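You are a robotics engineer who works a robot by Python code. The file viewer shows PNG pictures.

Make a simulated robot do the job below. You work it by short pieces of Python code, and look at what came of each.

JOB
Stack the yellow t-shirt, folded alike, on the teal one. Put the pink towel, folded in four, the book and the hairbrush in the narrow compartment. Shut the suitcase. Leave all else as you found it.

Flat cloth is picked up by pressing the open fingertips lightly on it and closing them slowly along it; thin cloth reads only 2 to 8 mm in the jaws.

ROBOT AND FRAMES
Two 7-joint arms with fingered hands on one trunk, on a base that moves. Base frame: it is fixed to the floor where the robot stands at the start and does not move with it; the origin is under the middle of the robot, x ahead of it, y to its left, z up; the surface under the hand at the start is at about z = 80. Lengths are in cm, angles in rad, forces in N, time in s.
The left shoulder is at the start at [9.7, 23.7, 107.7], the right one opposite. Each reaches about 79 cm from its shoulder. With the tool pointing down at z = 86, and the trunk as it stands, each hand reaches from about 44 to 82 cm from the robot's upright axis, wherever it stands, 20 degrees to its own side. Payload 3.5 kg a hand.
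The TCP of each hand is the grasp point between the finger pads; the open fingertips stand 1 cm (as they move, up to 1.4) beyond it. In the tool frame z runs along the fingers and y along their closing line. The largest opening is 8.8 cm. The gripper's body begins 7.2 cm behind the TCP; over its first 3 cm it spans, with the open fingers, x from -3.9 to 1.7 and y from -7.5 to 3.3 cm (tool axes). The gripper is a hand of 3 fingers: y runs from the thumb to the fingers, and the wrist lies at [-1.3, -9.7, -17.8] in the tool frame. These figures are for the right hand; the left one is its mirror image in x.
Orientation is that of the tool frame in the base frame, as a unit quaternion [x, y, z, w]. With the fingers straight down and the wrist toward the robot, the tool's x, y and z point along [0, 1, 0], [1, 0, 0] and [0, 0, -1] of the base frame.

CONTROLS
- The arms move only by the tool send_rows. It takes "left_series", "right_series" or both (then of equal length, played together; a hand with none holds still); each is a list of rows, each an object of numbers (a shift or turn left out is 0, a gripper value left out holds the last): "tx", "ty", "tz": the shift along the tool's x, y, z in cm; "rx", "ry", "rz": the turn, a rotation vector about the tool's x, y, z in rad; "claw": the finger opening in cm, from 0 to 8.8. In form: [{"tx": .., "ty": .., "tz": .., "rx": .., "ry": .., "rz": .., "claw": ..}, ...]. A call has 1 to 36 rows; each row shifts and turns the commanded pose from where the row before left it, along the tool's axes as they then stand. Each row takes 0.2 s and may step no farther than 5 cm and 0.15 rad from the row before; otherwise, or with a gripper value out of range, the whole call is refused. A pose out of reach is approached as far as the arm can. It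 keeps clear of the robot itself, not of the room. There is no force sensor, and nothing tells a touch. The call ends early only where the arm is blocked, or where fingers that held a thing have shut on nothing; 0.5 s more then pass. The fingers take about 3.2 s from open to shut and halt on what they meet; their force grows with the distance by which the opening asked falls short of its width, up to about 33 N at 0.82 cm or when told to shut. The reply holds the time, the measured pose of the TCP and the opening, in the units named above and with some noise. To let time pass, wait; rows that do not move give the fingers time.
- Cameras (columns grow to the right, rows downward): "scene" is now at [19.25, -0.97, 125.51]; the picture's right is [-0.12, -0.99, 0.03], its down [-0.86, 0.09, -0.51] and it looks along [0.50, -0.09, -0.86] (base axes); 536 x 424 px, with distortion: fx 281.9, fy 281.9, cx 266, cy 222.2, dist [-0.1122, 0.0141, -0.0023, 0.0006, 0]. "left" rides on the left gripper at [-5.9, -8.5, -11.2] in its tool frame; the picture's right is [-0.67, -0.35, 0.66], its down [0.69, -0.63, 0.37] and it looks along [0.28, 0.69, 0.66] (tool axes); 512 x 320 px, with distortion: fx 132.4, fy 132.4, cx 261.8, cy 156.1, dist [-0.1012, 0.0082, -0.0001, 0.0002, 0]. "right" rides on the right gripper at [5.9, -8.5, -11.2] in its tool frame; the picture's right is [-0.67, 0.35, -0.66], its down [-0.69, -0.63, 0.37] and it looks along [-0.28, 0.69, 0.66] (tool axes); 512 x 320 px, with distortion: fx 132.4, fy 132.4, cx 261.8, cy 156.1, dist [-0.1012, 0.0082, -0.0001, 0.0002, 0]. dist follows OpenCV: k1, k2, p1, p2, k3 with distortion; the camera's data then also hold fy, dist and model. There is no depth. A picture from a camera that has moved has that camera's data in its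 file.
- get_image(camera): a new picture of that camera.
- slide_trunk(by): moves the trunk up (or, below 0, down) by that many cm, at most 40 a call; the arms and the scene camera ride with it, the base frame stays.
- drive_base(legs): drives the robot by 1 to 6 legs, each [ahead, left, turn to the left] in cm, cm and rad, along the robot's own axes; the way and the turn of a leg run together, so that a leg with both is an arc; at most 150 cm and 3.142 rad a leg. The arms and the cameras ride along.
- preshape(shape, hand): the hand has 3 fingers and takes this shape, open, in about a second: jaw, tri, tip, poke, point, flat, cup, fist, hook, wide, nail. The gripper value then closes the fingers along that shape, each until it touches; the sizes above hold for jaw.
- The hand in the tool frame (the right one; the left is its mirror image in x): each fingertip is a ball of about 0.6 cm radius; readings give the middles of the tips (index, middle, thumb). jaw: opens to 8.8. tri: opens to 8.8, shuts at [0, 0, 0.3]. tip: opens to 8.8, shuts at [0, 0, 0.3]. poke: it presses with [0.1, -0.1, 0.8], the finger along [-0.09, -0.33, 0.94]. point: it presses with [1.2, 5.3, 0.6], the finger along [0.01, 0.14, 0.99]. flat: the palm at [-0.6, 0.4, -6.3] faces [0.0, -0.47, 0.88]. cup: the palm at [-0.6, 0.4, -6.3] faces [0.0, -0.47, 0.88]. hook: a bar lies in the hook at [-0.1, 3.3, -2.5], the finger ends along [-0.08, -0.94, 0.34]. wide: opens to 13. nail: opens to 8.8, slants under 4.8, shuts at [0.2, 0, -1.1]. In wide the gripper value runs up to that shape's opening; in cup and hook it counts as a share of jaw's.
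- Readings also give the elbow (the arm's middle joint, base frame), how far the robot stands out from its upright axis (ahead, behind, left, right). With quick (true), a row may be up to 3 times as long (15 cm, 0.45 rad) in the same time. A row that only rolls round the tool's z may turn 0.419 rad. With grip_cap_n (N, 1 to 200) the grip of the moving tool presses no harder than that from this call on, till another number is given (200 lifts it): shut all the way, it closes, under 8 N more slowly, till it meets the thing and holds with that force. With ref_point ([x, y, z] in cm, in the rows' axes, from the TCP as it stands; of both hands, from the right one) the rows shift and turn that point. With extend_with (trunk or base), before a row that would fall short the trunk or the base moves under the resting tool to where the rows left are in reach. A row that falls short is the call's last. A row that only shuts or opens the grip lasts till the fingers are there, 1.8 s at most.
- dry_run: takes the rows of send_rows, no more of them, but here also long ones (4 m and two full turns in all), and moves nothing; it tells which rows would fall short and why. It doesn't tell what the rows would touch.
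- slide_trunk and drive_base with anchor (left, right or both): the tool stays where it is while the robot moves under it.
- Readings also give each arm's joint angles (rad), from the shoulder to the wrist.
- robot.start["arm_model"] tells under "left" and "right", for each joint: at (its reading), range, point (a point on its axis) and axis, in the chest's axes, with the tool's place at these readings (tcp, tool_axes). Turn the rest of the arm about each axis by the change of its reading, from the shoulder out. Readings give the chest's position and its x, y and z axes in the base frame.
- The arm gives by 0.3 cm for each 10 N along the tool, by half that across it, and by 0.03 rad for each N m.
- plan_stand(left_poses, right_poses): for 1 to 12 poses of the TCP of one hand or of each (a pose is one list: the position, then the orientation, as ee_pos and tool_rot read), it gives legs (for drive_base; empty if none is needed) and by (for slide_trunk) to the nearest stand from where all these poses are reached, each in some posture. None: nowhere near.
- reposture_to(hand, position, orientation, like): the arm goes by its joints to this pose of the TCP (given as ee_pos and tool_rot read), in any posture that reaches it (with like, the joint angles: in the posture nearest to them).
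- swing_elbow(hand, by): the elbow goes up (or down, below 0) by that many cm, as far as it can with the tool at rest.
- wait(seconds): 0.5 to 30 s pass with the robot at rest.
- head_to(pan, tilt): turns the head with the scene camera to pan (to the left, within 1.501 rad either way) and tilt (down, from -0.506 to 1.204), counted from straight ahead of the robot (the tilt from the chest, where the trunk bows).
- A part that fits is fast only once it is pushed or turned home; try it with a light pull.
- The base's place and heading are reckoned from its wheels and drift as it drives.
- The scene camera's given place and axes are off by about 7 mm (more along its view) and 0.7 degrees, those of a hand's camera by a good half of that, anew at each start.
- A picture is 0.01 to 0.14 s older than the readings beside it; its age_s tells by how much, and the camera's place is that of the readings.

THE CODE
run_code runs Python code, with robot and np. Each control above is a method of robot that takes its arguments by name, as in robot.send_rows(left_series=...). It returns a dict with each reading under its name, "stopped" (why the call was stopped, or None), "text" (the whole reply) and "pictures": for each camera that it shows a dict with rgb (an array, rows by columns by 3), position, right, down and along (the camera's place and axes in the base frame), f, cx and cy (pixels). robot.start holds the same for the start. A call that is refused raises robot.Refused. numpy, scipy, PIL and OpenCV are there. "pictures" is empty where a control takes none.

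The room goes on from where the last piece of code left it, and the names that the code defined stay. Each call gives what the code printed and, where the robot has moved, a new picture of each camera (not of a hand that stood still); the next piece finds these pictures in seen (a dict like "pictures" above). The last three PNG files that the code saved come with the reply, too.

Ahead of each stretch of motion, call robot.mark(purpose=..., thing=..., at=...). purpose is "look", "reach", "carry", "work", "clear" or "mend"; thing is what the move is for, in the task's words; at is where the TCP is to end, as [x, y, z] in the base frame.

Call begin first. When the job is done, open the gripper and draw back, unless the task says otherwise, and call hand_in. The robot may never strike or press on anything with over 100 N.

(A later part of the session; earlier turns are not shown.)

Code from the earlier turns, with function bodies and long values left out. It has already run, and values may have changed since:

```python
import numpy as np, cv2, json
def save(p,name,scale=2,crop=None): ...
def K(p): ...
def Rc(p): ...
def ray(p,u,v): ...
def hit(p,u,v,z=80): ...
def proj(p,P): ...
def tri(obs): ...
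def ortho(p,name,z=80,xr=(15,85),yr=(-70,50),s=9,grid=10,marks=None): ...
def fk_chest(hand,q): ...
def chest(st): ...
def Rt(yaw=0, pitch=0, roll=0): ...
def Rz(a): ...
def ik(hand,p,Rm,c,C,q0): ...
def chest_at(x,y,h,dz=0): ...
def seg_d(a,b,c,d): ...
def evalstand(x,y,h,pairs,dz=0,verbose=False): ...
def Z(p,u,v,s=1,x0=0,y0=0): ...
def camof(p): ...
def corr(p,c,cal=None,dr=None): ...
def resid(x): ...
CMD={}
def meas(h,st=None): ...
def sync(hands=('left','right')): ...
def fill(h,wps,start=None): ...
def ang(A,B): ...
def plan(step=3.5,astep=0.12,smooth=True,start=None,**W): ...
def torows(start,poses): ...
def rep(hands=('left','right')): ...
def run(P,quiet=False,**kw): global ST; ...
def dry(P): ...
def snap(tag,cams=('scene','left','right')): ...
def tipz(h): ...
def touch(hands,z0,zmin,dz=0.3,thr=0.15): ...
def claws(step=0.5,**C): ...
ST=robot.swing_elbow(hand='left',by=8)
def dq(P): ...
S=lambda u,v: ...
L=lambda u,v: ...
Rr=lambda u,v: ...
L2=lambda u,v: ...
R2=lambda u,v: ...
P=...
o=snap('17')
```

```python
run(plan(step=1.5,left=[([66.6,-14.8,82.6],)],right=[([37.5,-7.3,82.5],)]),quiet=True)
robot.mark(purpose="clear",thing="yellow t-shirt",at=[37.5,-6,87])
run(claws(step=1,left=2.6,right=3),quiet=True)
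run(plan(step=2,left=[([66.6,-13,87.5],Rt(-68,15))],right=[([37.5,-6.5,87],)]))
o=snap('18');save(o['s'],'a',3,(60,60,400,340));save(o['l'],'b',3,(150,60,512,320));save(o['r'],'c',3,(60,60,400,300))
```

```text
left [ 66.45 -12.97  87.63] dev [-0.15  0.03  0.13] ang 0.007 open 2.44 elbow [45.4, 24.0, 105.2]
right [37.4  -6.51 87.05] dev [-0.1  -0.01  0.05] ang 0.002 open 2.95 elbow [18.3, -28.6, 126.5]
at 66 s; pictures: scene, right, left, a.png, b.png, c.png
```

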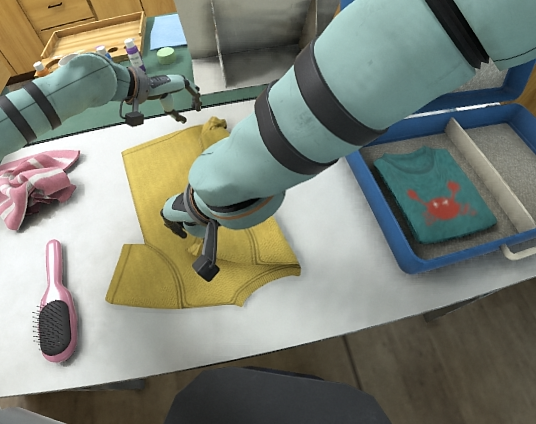

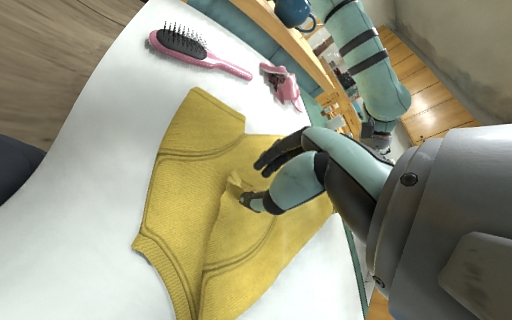

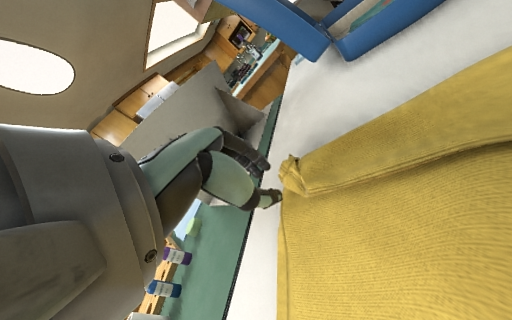

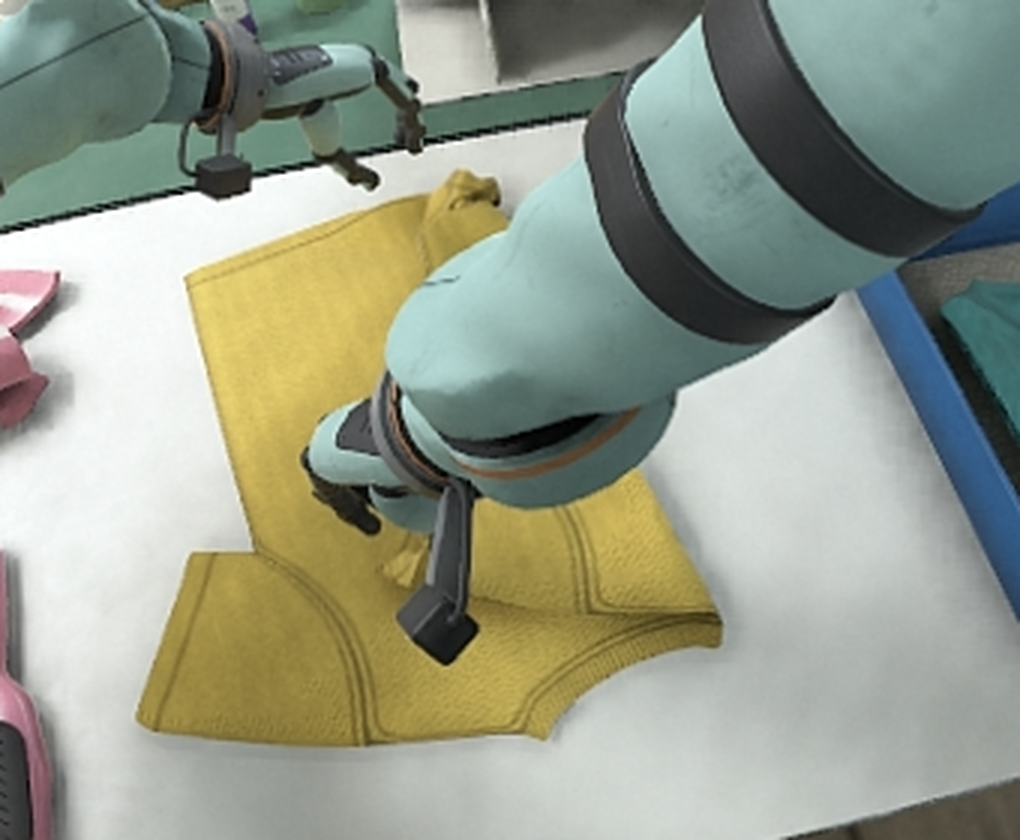

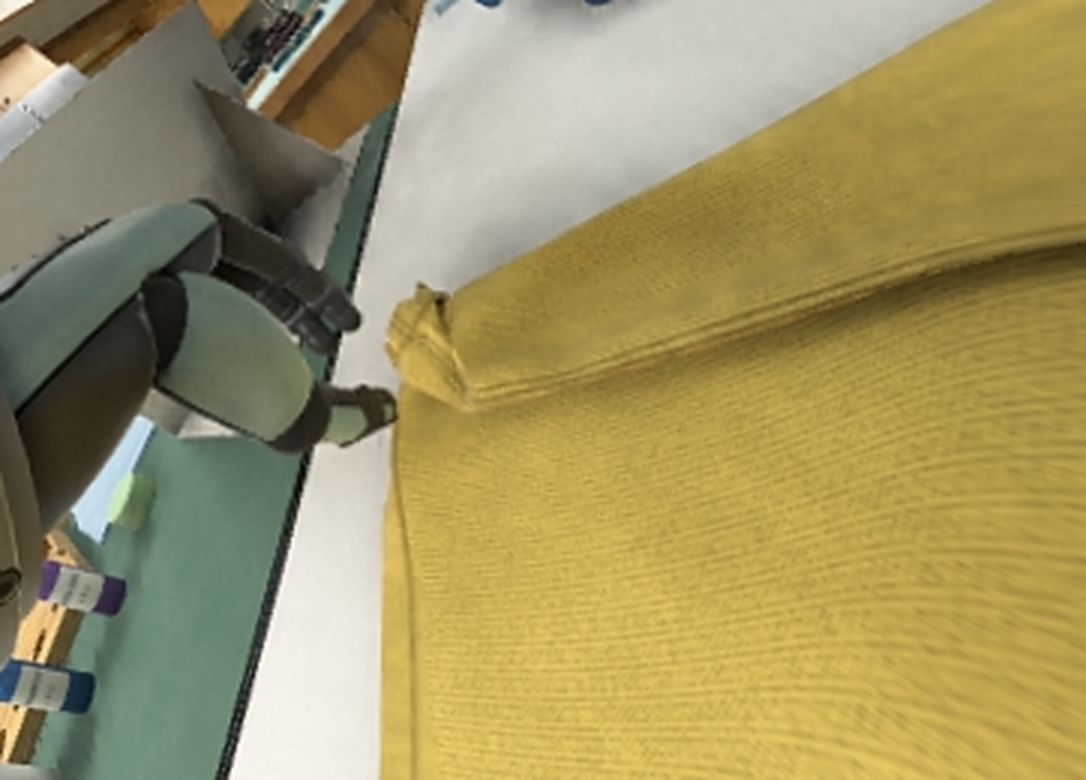

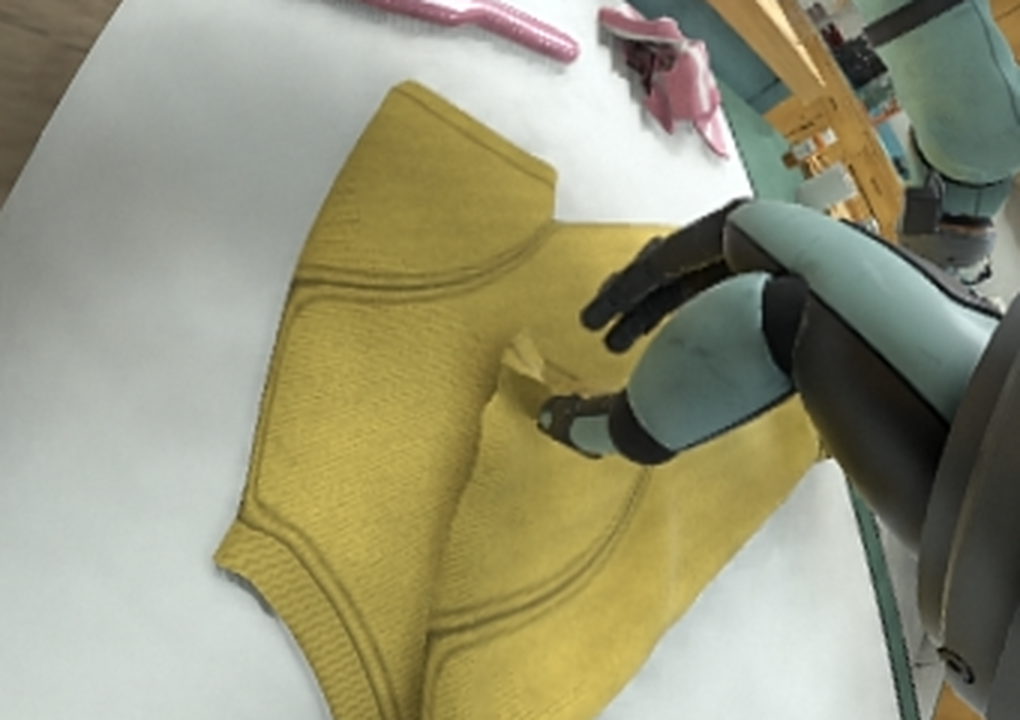

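```python
ortho(o['s'],'a',z=80.8,xr=(15,80),yr=(-45,25),s=14,grid=5);save(o['l'],'b',14,(260,135,330,215));save(o['s'],'c',16,(185,105,240,155))
```

```text
at 66 s; pictures: a.png, b.png, c.png
```

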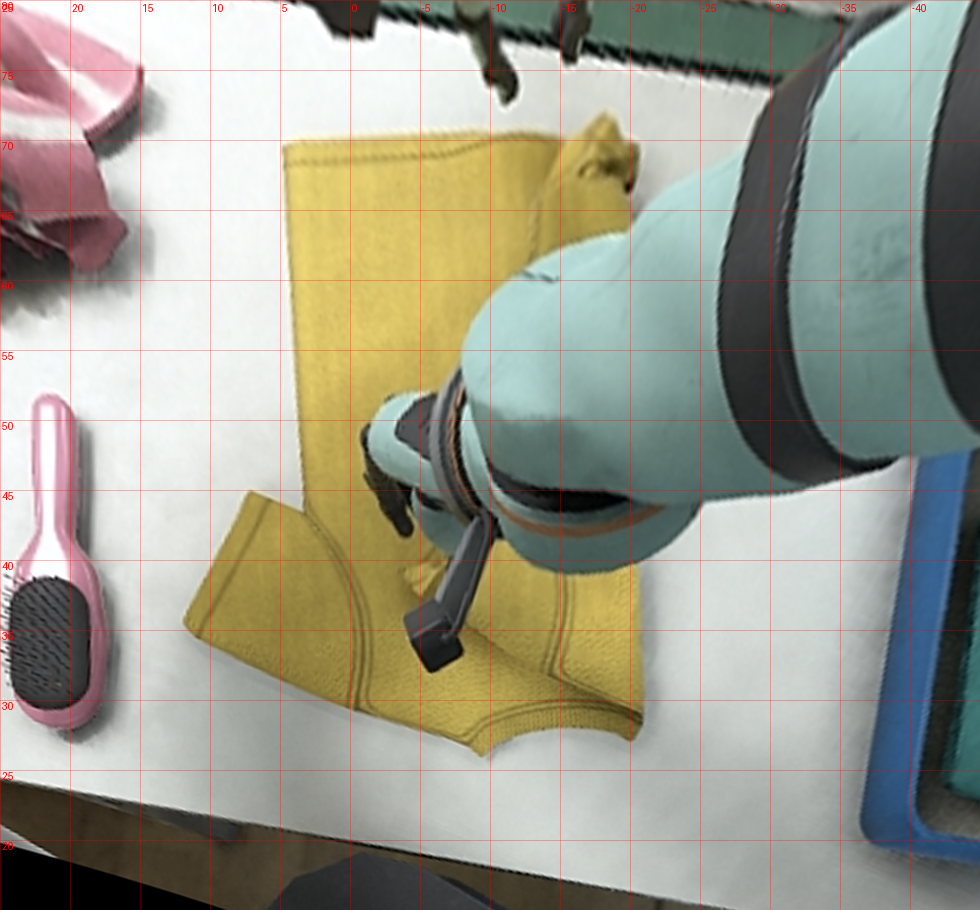

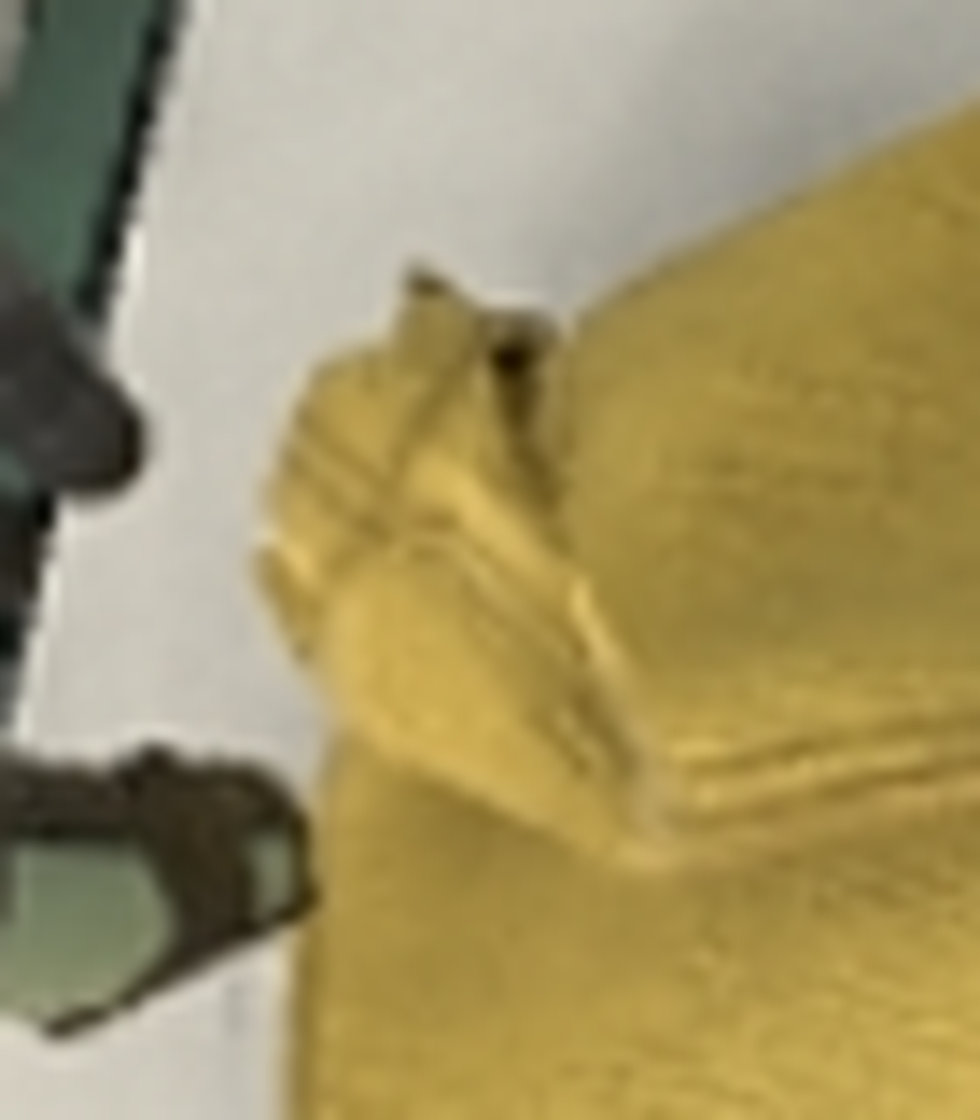

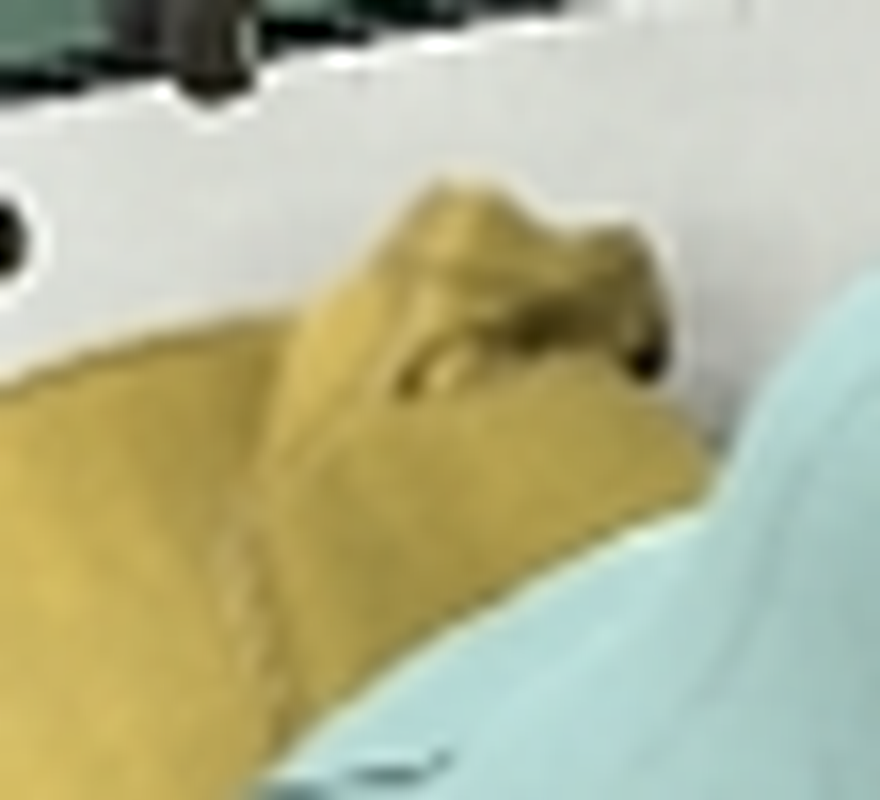

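```python
S=lambda u,v:Z(o['s'],u,v,16,185,105);L=lambda u,v:Z(o['l'],u,v,14,260,135)
for n,ob in dict(a=[S(630,235),L(425,275)],b=[S(650,360),L(515,345)],c=[S(465,185),L(265,545)],d=[S(240,520),L(650,850)],e=[S(590,350),L(575,330)],f=[S(410,385),L(580,600)]).items():
    X,e=tri(ob);print(n,np.round(X,1),e)
```

```text
a [ 66.  -19.8  83.5] [0.6, 0.8]
b [ 65.8 -19.8  81.7] [0.4, 0.6]
c [ 69.4 -18.2  82.4] [0.8, 1.0]
d [ 65.2 -13.3  81.3] [0.6, 1.0]
e [ 64.6 -18.7  82.8] [0.9, 1.3]
f [ 65.5 -16.1  82.2] [1.9, 3.0]
at 66 s; pictures: none, as the robot has not moved
```

```python
robot.mark(purpose="mend",thing="yellow t-shirt",at=[68.5,-10.5,83])
P=plan(step=[2.5,2,1.5,1.5,2],left=[([66.3,-20.5,87],Rt(-68,5),0.8),([66.3,-22.6,83.5],Rt(-68,0),0),([66.8,-18,83.3],),([68.5,-12,82.6],),([68.5,-7,87],)])
print(dq(P));run(P)
o=snap('19');save(o['s'],'a',3,(60,60,400,340));save(o['l'],'b',5,(230,100,430,280))
```

```text
every row is in reach
left [68.26 -6.93 87.16] dev [-0.24  0.07  0.16] ang 0.004 open 0.0 elbow [45.7, 23.4, 107.3]
at 70 s; pictures: scene, left, a.png, b.png
```

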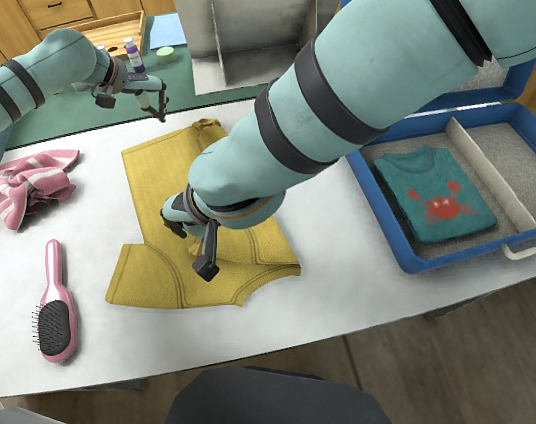

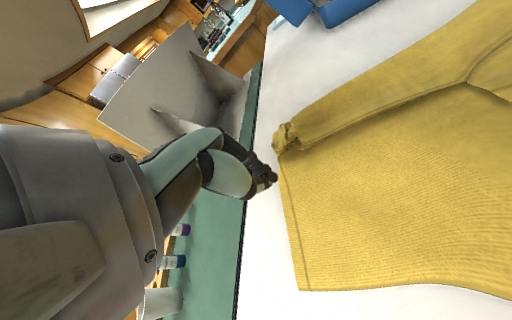

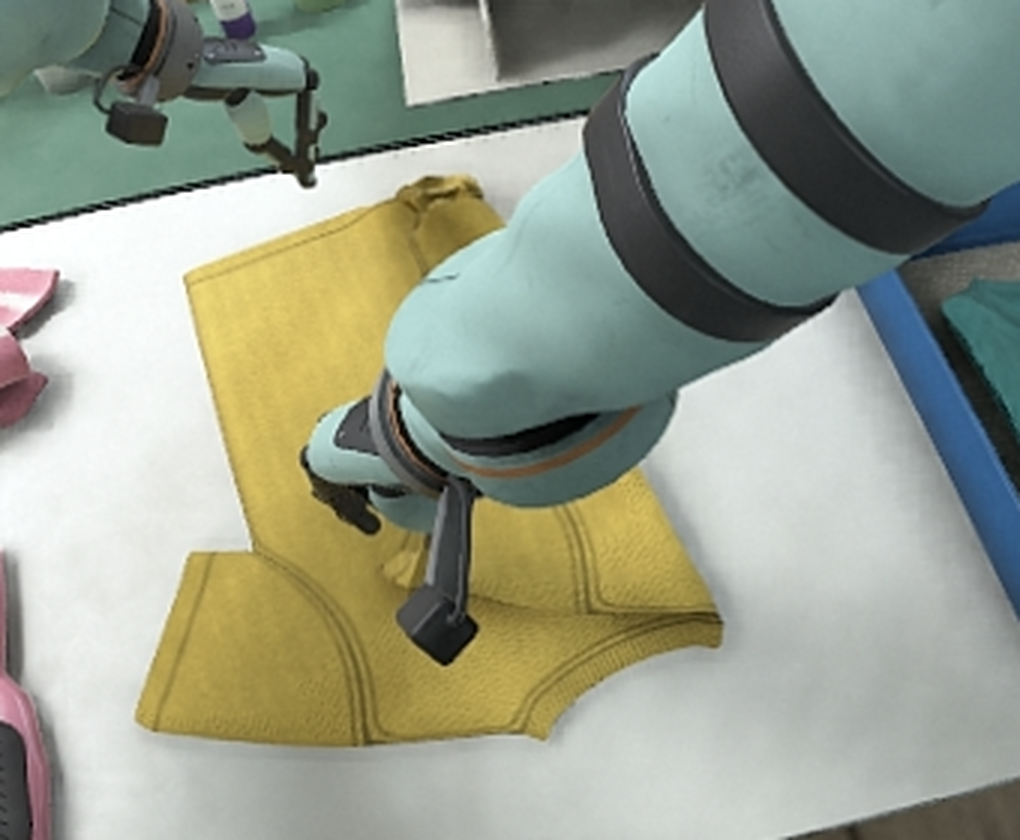

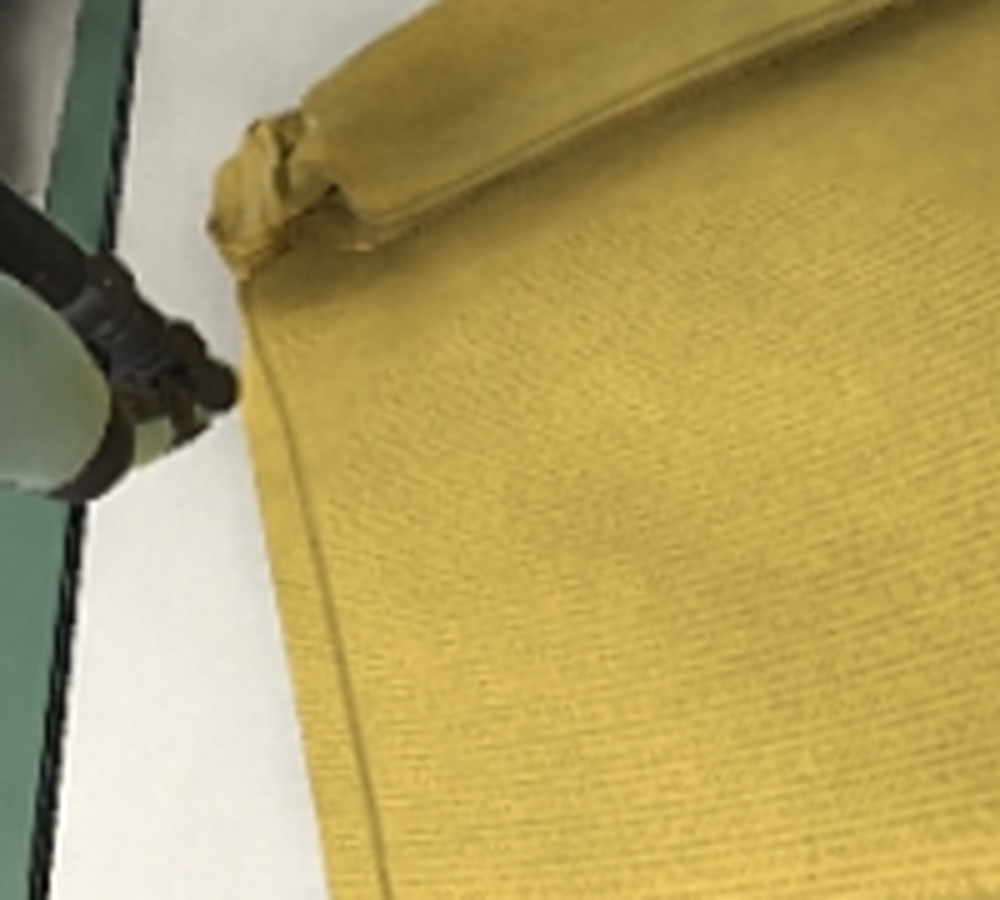

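```python
def drive(x,y,h=None,**kw):
    global ST
    b=np.array(ST['robot x, y, heading']);h=b[2] if h is None else h;dh=h-b[2]
    d=Rz(-b[2])[:2,:2]@(np.array([x,y])-b[:2])
    if abs(dh)>1e-3:
        V=np.array([[np.sin(dh),-(1-np.cos(dh))],[1-np.cos(dh),np.sin(dh)]])/dh;d=np.linalg.solve(V,d)
    ST=robot.drive_base(legs=[[float(d[0]),float(d[1]),float(dh)]],**kw);sync()
    print(ST['stopped'],ST['robot x, y, heading'])
robot.mark(purpose="reach",thing="yellow t-shirt",at=[36.5,9.5,81])
b=ST['robot x, y, heading'];drive(b[0]-2,b[1]+14);rep()
ST=robot.head_to(pan=0.3,tilt=0.8)
o=snap('20');save(o['s'],'a',2);ortho(o['r'],'b',z=80.4,xr=(20,75),yr=(-30,25),s=16,grid=5);ortho(o['l'],'c',z=80.4,xr=(20,75),yr=(-30,25),s=16,grid=5)
```

```text
None [-5.34, 11.86, -0.539]
left [66.4   6.76 87.13] dev [0. 0. 0.] ang 0.000 open 0.0 elbow [43.8, 37.1, 107.4]
right [35.49  7.27 87.1 ] dev [0. 0. 0.] ang 0.000 open 2.95 elbow [17.3, -18.1, 124.3]
at 74 s; pictures: scene, right, left, a.png, b.png, c.png
```

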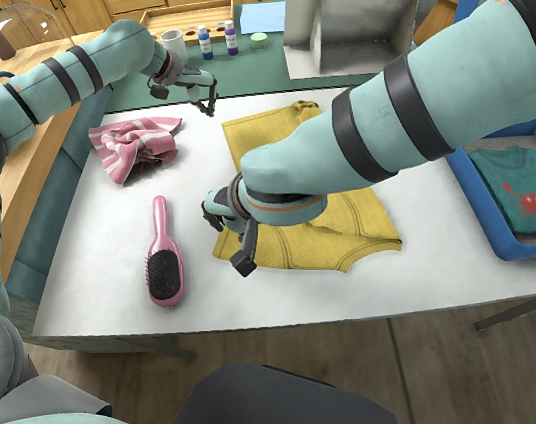

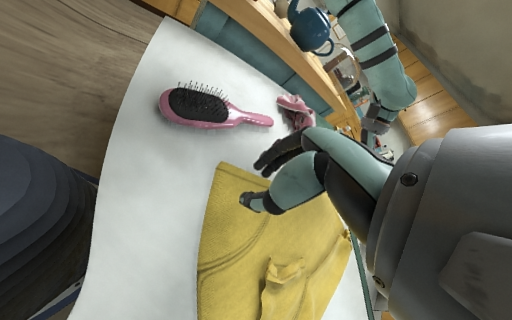

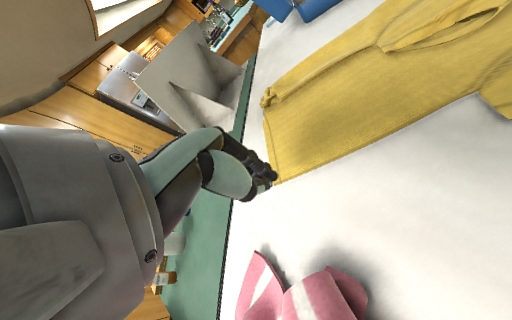

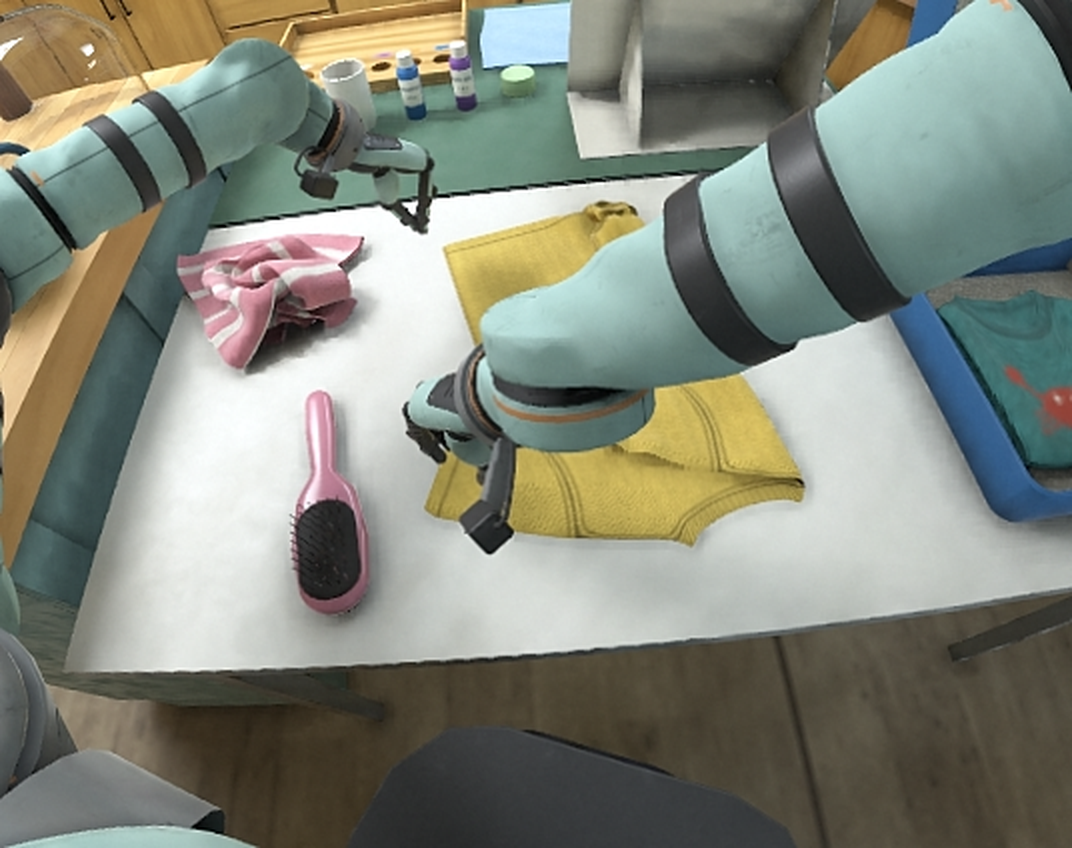

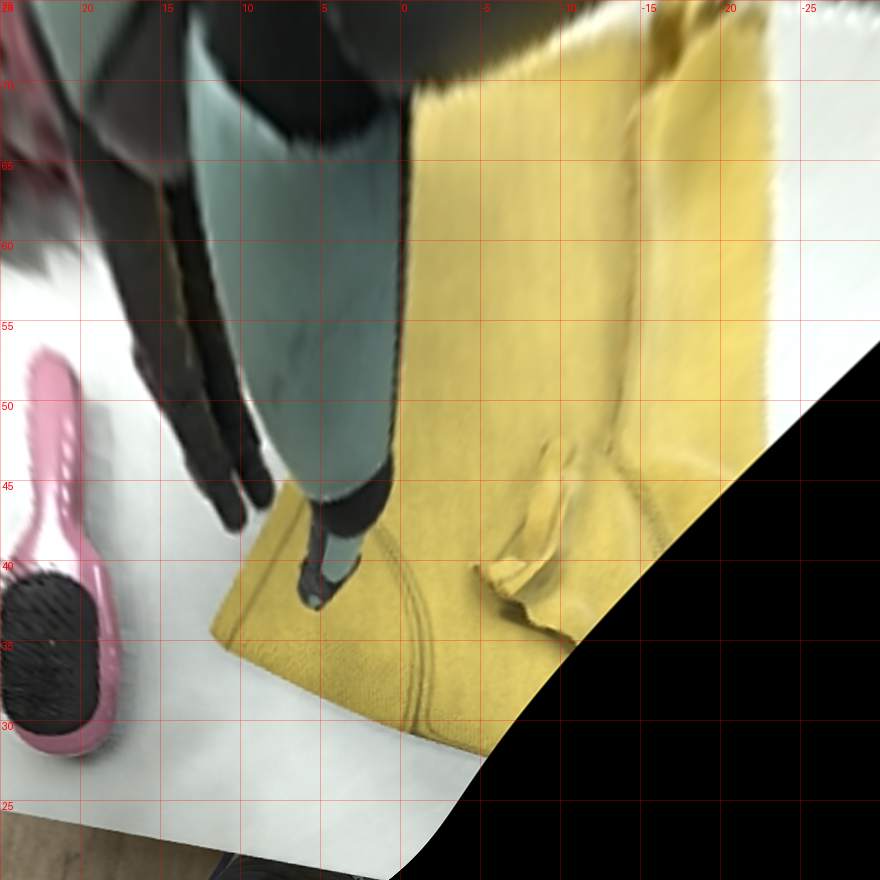

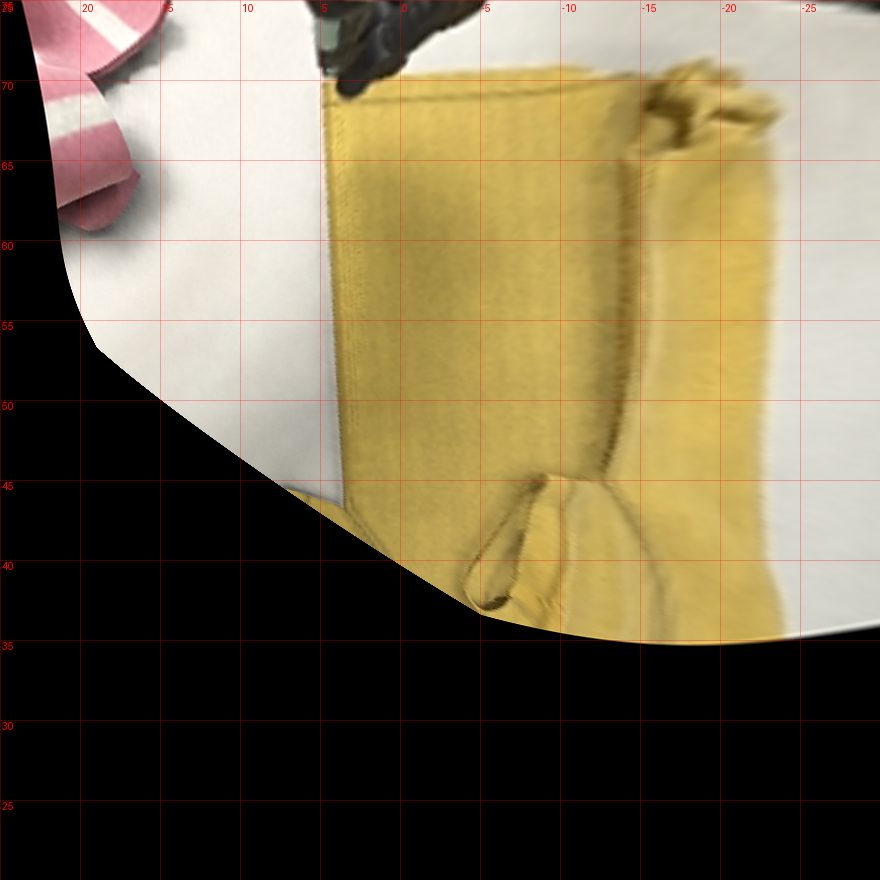

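```python
YR=55;uR=np.array([np.cos(np.radians(YR)),np.sin(np.radians(YR)),0])
pR=np.array([37.5,10.6,0])-1.85*uR
P=plan(step=[2,1],left=[([68,2.85,83],Rt(-88),2.3),([68,2.85,80.8],)],right=[([*pR[:2],83],Rt(YR),2.5),([*pR[:2],80.8],)])
print(dq(P))
P2=plan(step=2,start={h:P[h][-1] for h in P},left=[([68,-3,85.5],),([68,-7.5,82.5],Rt(-88,-25))],right=[([36,-3.7,90.5],),([36.3,-14,83.3],Rt(45,20))])
print(dq({h:P[h]+P2[h] for h in P}))
```

```text
every row is in reach
left hand would fall short: row 17, 18, 19, 20, 21 (row 17: the arm is stretched; short by 0.3 cm and 0.017 rad; the last pose is in reach with the trunk moved by -10.0 cm; with extend_with the robot looks for a place from which the rows are in reach)
right ha
at 74 s; pictures: scene
```

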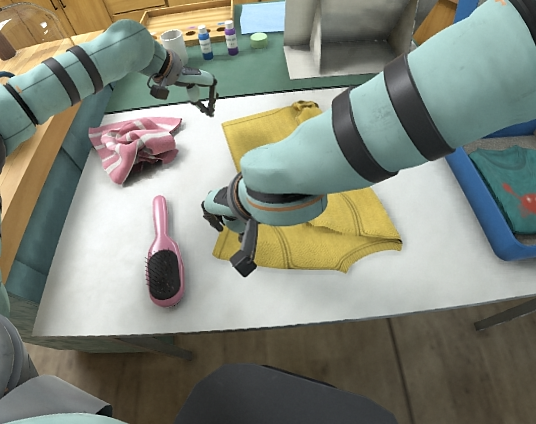

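```python
for e in [Rt(-88,0),Rt(-75,-10),Rt(-60,-10),Rt(-60,-20)]:
    P2=plan(step=2,start={h:P[h][-1] for h in P},left=[([68,-3,85.5],),([68,-7.5,82.5],e)]);print('L',dq({'left':P['left']+P2['left']})[:100])
for e in [Rt(55,0),Rt(45,0),Rt(45,10),Rt(35,15)]:
    P2=plan(step=2,start={h:P[h][-1] for h in P},right=[([36,-3.7,90.5],),([36.3,-14,83.3],e)]);print('R',dq({'right':P['right']+P2['right']})[:130])
```

```text
L left hand would fall short: row 13 (row 13: the arm is stretched; short by 1.0 cm and 0.0 rad; the l
L left hand would fall short: row 13 (row 13: the arm is stretched; short by 0.9 cm and 0.035 rad; the
L every row is in reach
L left hand would fall short: row 14, 15 (row 14: the arm is stretched; short by 1.1 cm and 0.105 rad;
R right hand would fall short: row 10, 11, 12, 13, 14, 15, 16, 17, 18, 19, 20, 21 (row 10: joint 7 at its end (1 is at the shoulder)
R right hand would fall short: row 10, 11, 12, 13, 14 (row 10: joint 7 at its end (1 is at the shoulder); short by 0.3 cm and 0.0 ra
R right hand would fall short: row 10, 11, 12, 13, 14 (row 10: joint 7 at its end (1 is at the shoulder); short by 0.3 cm and 0.0 ra
R right hand would fall short: row 10, 11, 12, 13, 14 (row 10: joint 7 at its end (1 is at the shoulder); short by 0.3 cm and 0.0 ra
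at 74 s; pictures: scene
```

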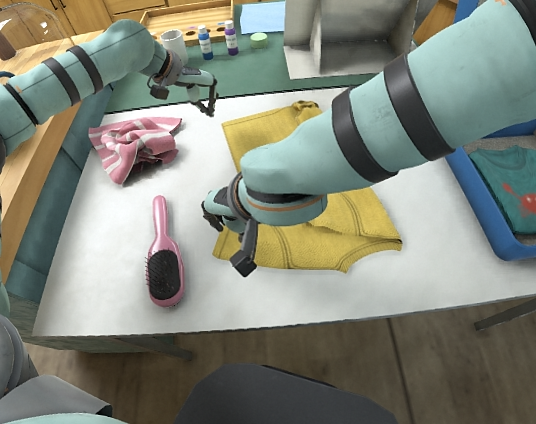

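```python
print(ST['right_joint angles'],ST['left_joint angles'])
def U(a): return np.array([np.cos(np.radians(a)),np.sin(np.radians(a)),0])
for y0,e in [(-75,Rt(-68,-5)),(-72,Rt(-72,0)),(-75,Rt(-62,-10))]:
    p=np.array([67.7,4.6,0])+1.8*U(y0)
    P=plan(step=2,smooth=False,left=[([*p[:2],83],Rt(y0),2.3),([*p[:2],80.8],),([68,-3,85.5],Rt(y0+4)),([68,-7.5,82.5],e)]);print('L',y0,dq(P)[:100])
for y0,m,e in [(50,40,Rt(30,10)),(45,38,Rt(30,0)),(45,32,Rt(25,15)),(50,35,Rt(20,15))]:
    p=np.array([37.5,10.6,0])-1.85*U(y0)
    P=plan(step=2,smooth=False,right=[([*p[:2],83],Rt(y0),2.5),([*p[:2],80.8],),([36,-3.7,90.5],Rt(m)),([36.3,-14,83.3],e)]);print('R',y0,m,dq(P)[:130])
```

```text
[2.393, 0.304, -1.972, 1.861, -2.124, 0.379, -1.941] [1.326, 1.26, -1.082, 1.339, 2.061, -1.031, -0.086]
L -75 every row is in reach
L -72 every row is in reach
L -75 every row is in reach
R 50 40 every row is in reach
R 45 38 every row is in reach
R 45 32 every row is in reach
R 50 35 every row is in reach
at 74 s; pictures: scene
```

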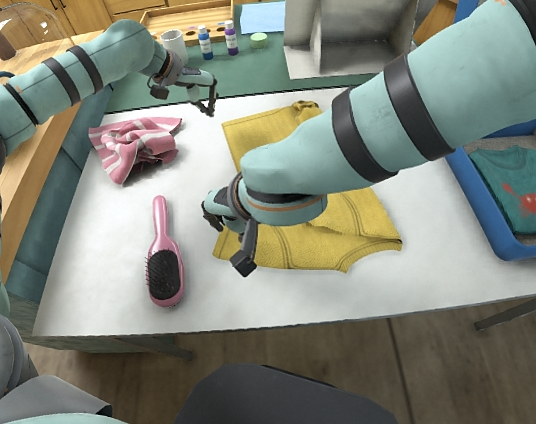

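```python
pL=np.array([67.6,4.55,0])+1.8*U(-75);pR=np.array([37.8,10.4,0])-1.85*U(50)
run(plan(step=[1.5,0.8],left=[([*pL[:2],82.6],Rt(-75),2.3),([*pL[:2],80.8],)],right=[([*pR[:2],82.6],Rt(50),2.5),([*pR[:2],80.8],)]))
o=snap('21',('left','right'));save(o['l'],'b',6,(200,120,340,250));save(o['r'],'c',6,(170,120,310,250))
```

```text
left [68.05  2.73 81.13] dev [-0.02 -0.08  0.33] ang 0.009 open 2.28 elbow [44.7, 31.1, 102.8]
right [36.6   9.04 81.14] dev [-0.01  0.06  0.34] ang 0.003 open 2.59 elbow [19.8, -16.4, 119.2]
at 76 s; pictures: scene, right, left, b.png, c.png
```

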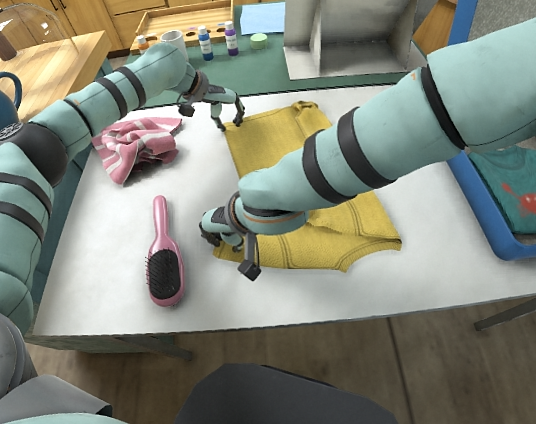

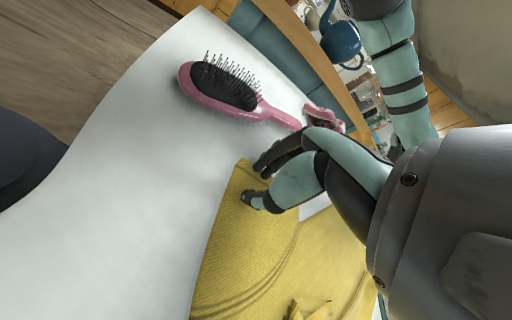

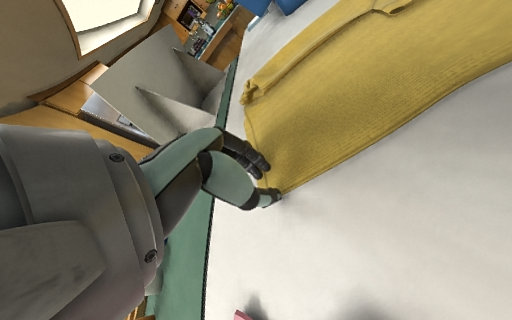

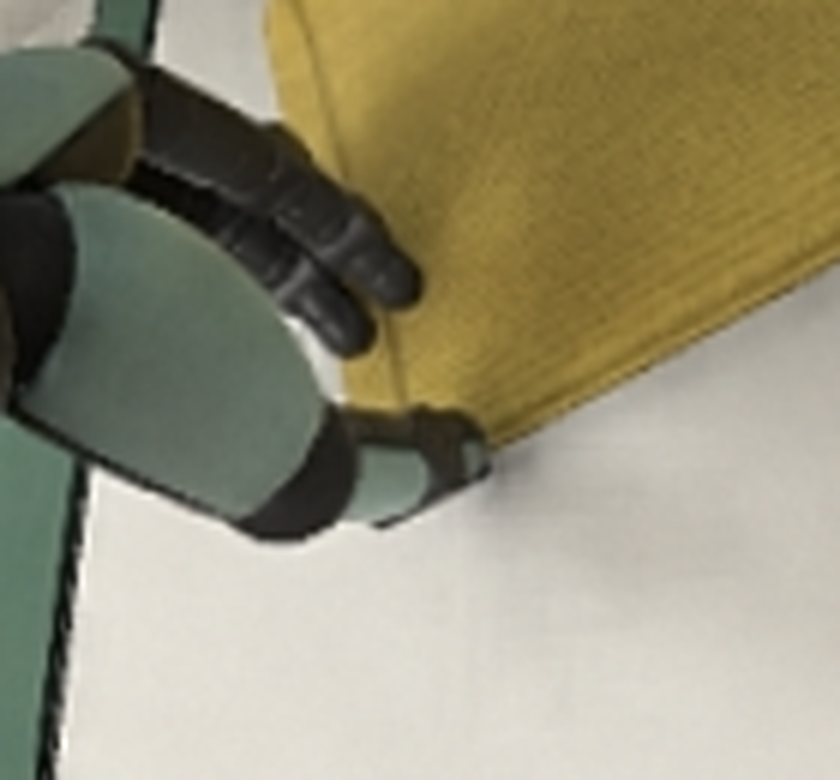

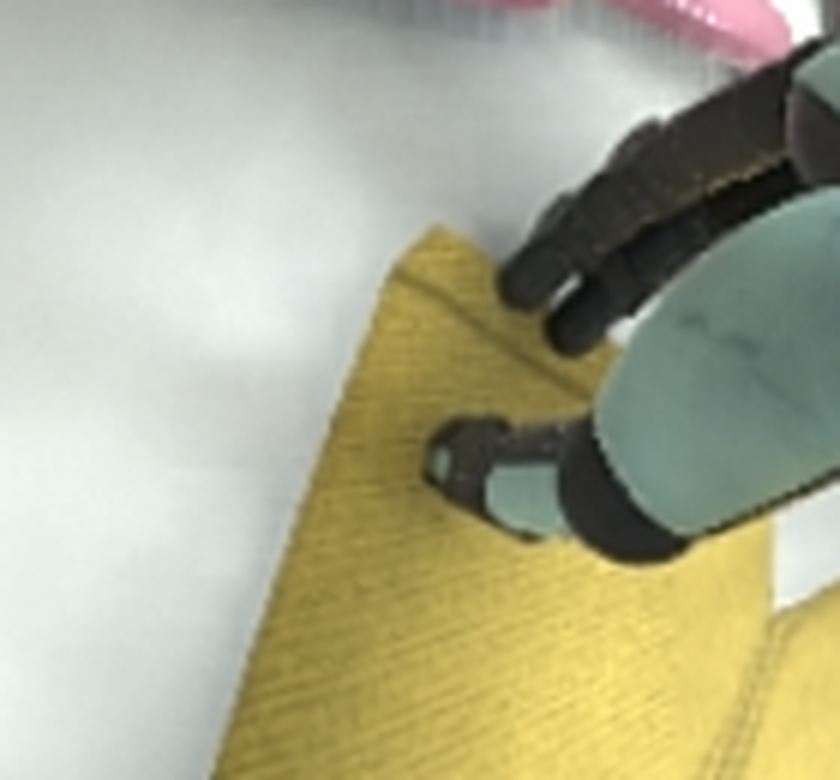

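```python
robot.mark(purpose="work",thing="yellow t-shirt",at=[36.3,-14,83.3])
def pinch(n=5,cap=None,**Sh):
    P={h:[(CMD[h][0]+np.array(d)*(i+1)/n,CMD[h][1],CMD[h][2]*(1-(i+1)/n)) for i in range(n)] for h,d in Sh.items()}
    for h in P: P[h]+= [P[h][-1]]*2
    return run(P,**({'grip_cap_n':cap} if cap else {}))
pinch(5,15,left=0.5*U(-75),right=-0.6*U(50))
o=snap('22',('left','right'));save(o['l'],'b',6,(200,120,340,250));save(o['r'],'c',6,(170,120,310,250))
if min(ST['left_opening'],ST['right_opening'])>0.1:
    run(plan(step=1.8,left=[([68,1.4,83],),([68,-1,84.6],),([68,-3.2,85.2],Rt(-71))],right=[([36.2,6.5,85],),([36.2,2,89],),([36.2,-3.7,91],Rt(40))]))
    o=snap('23');save(o['s'],'a',3,(120,60,440,300))
```

```text
left [68.21  2.29 81.08] dev [ 0.01 -0.04  0.28] ang 0.005 open 0.68 elbow [44.8, 30.5, 102.7]
right [36.26  8.59 81.07] dev [0.03 0.07 0.27] ang 0.005 open 0.86 elbow [19.7, -17.2, 119.0]
left [68.06 -3.26 85.21] dev [ 0.06 -0.06  0.01] ang 0.003 open 0.47 elbow [45.31, 26.8, 104.9]
right [36.09 -3.72 91.02] dev [-0.11 -0.02  0.02] ang 0.005 open 0.62 elbow [12.1, -17.5, 131.3]
at 81 s; pictures: scene, right, left, b.png, c.png, a.png
```

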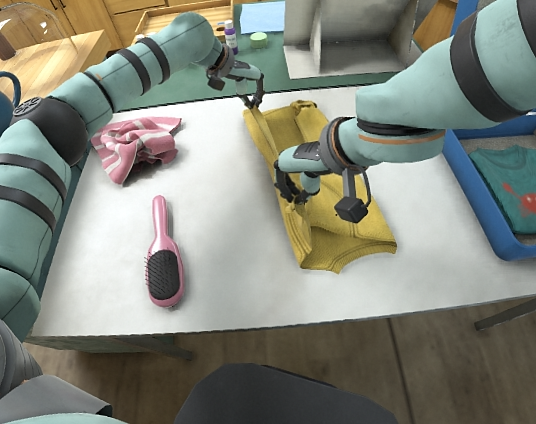

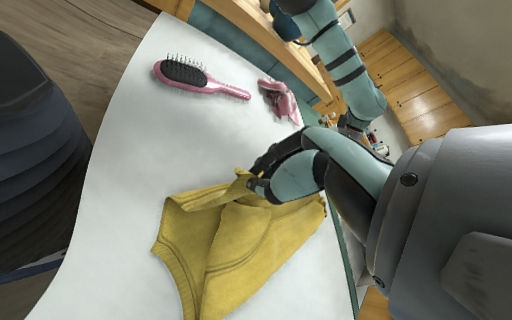

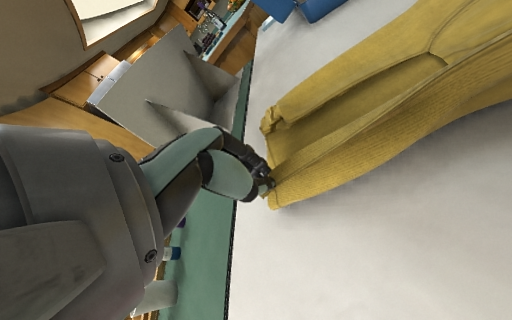

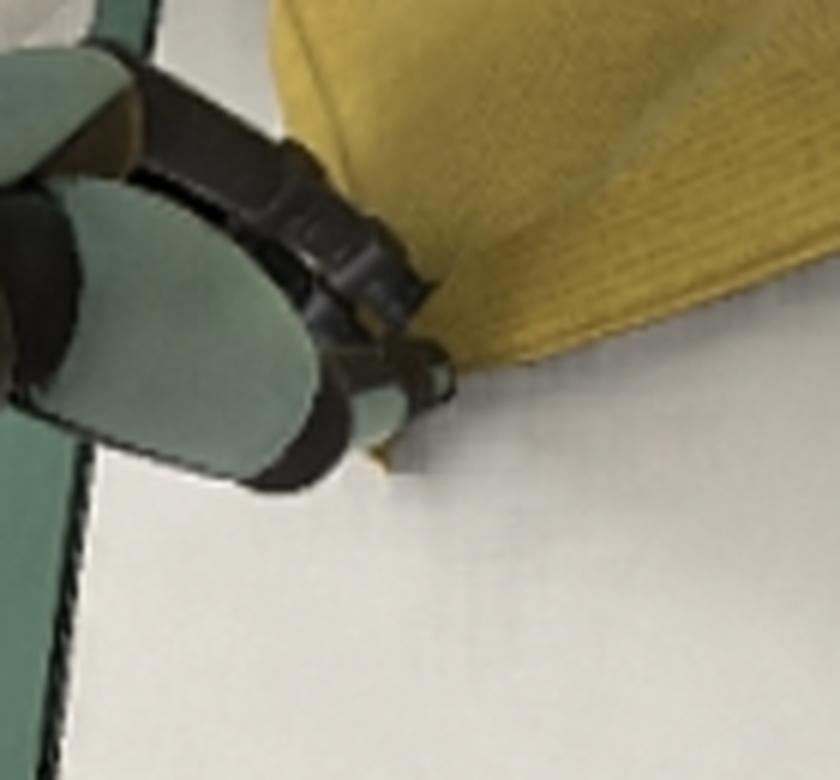

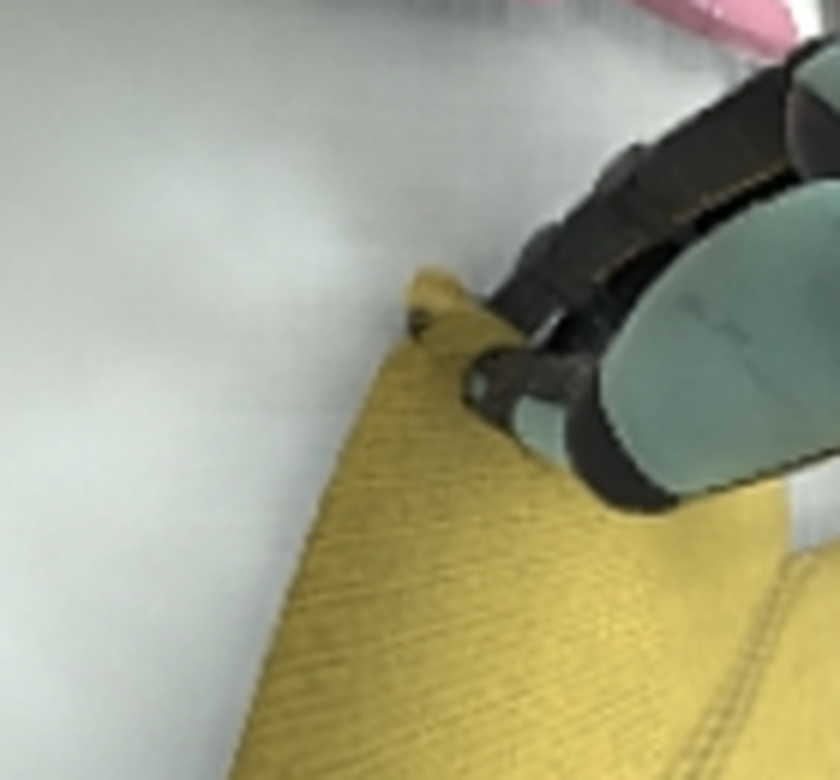

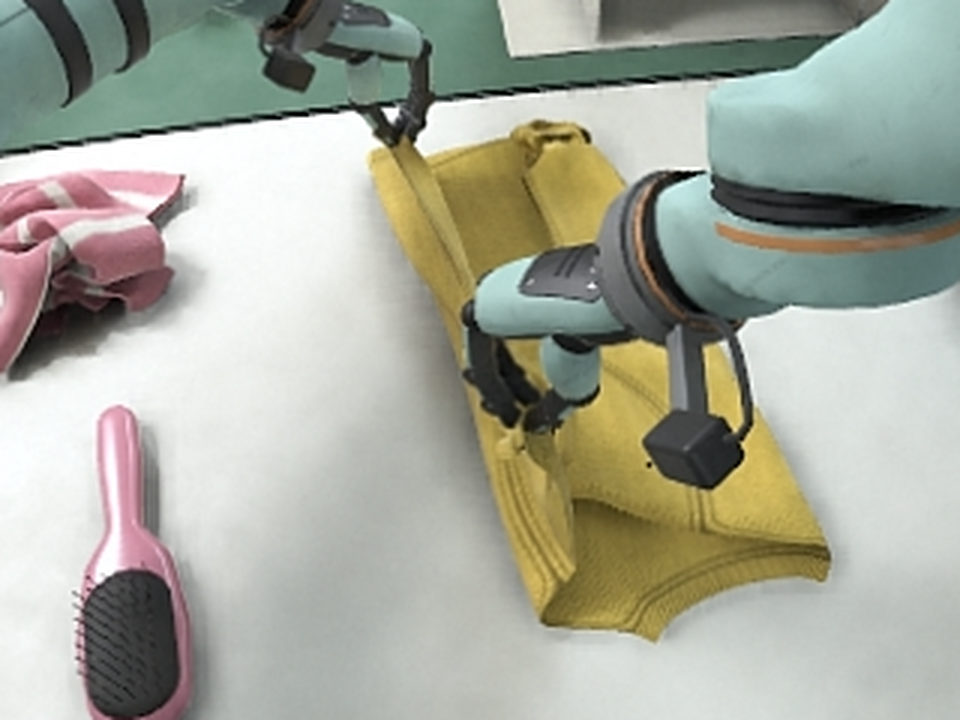

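```python
save(o['l'],'a',5,(230,40,450,230));ortho(o['s'],'b',z=80.8,xr=(15,80),yr=(-35,25),s=14,grid=5);save(o['s'],'c',12,(225,80,325,150))
```

```text
at 81 s; pictures: a.png, b.png, c.png
```

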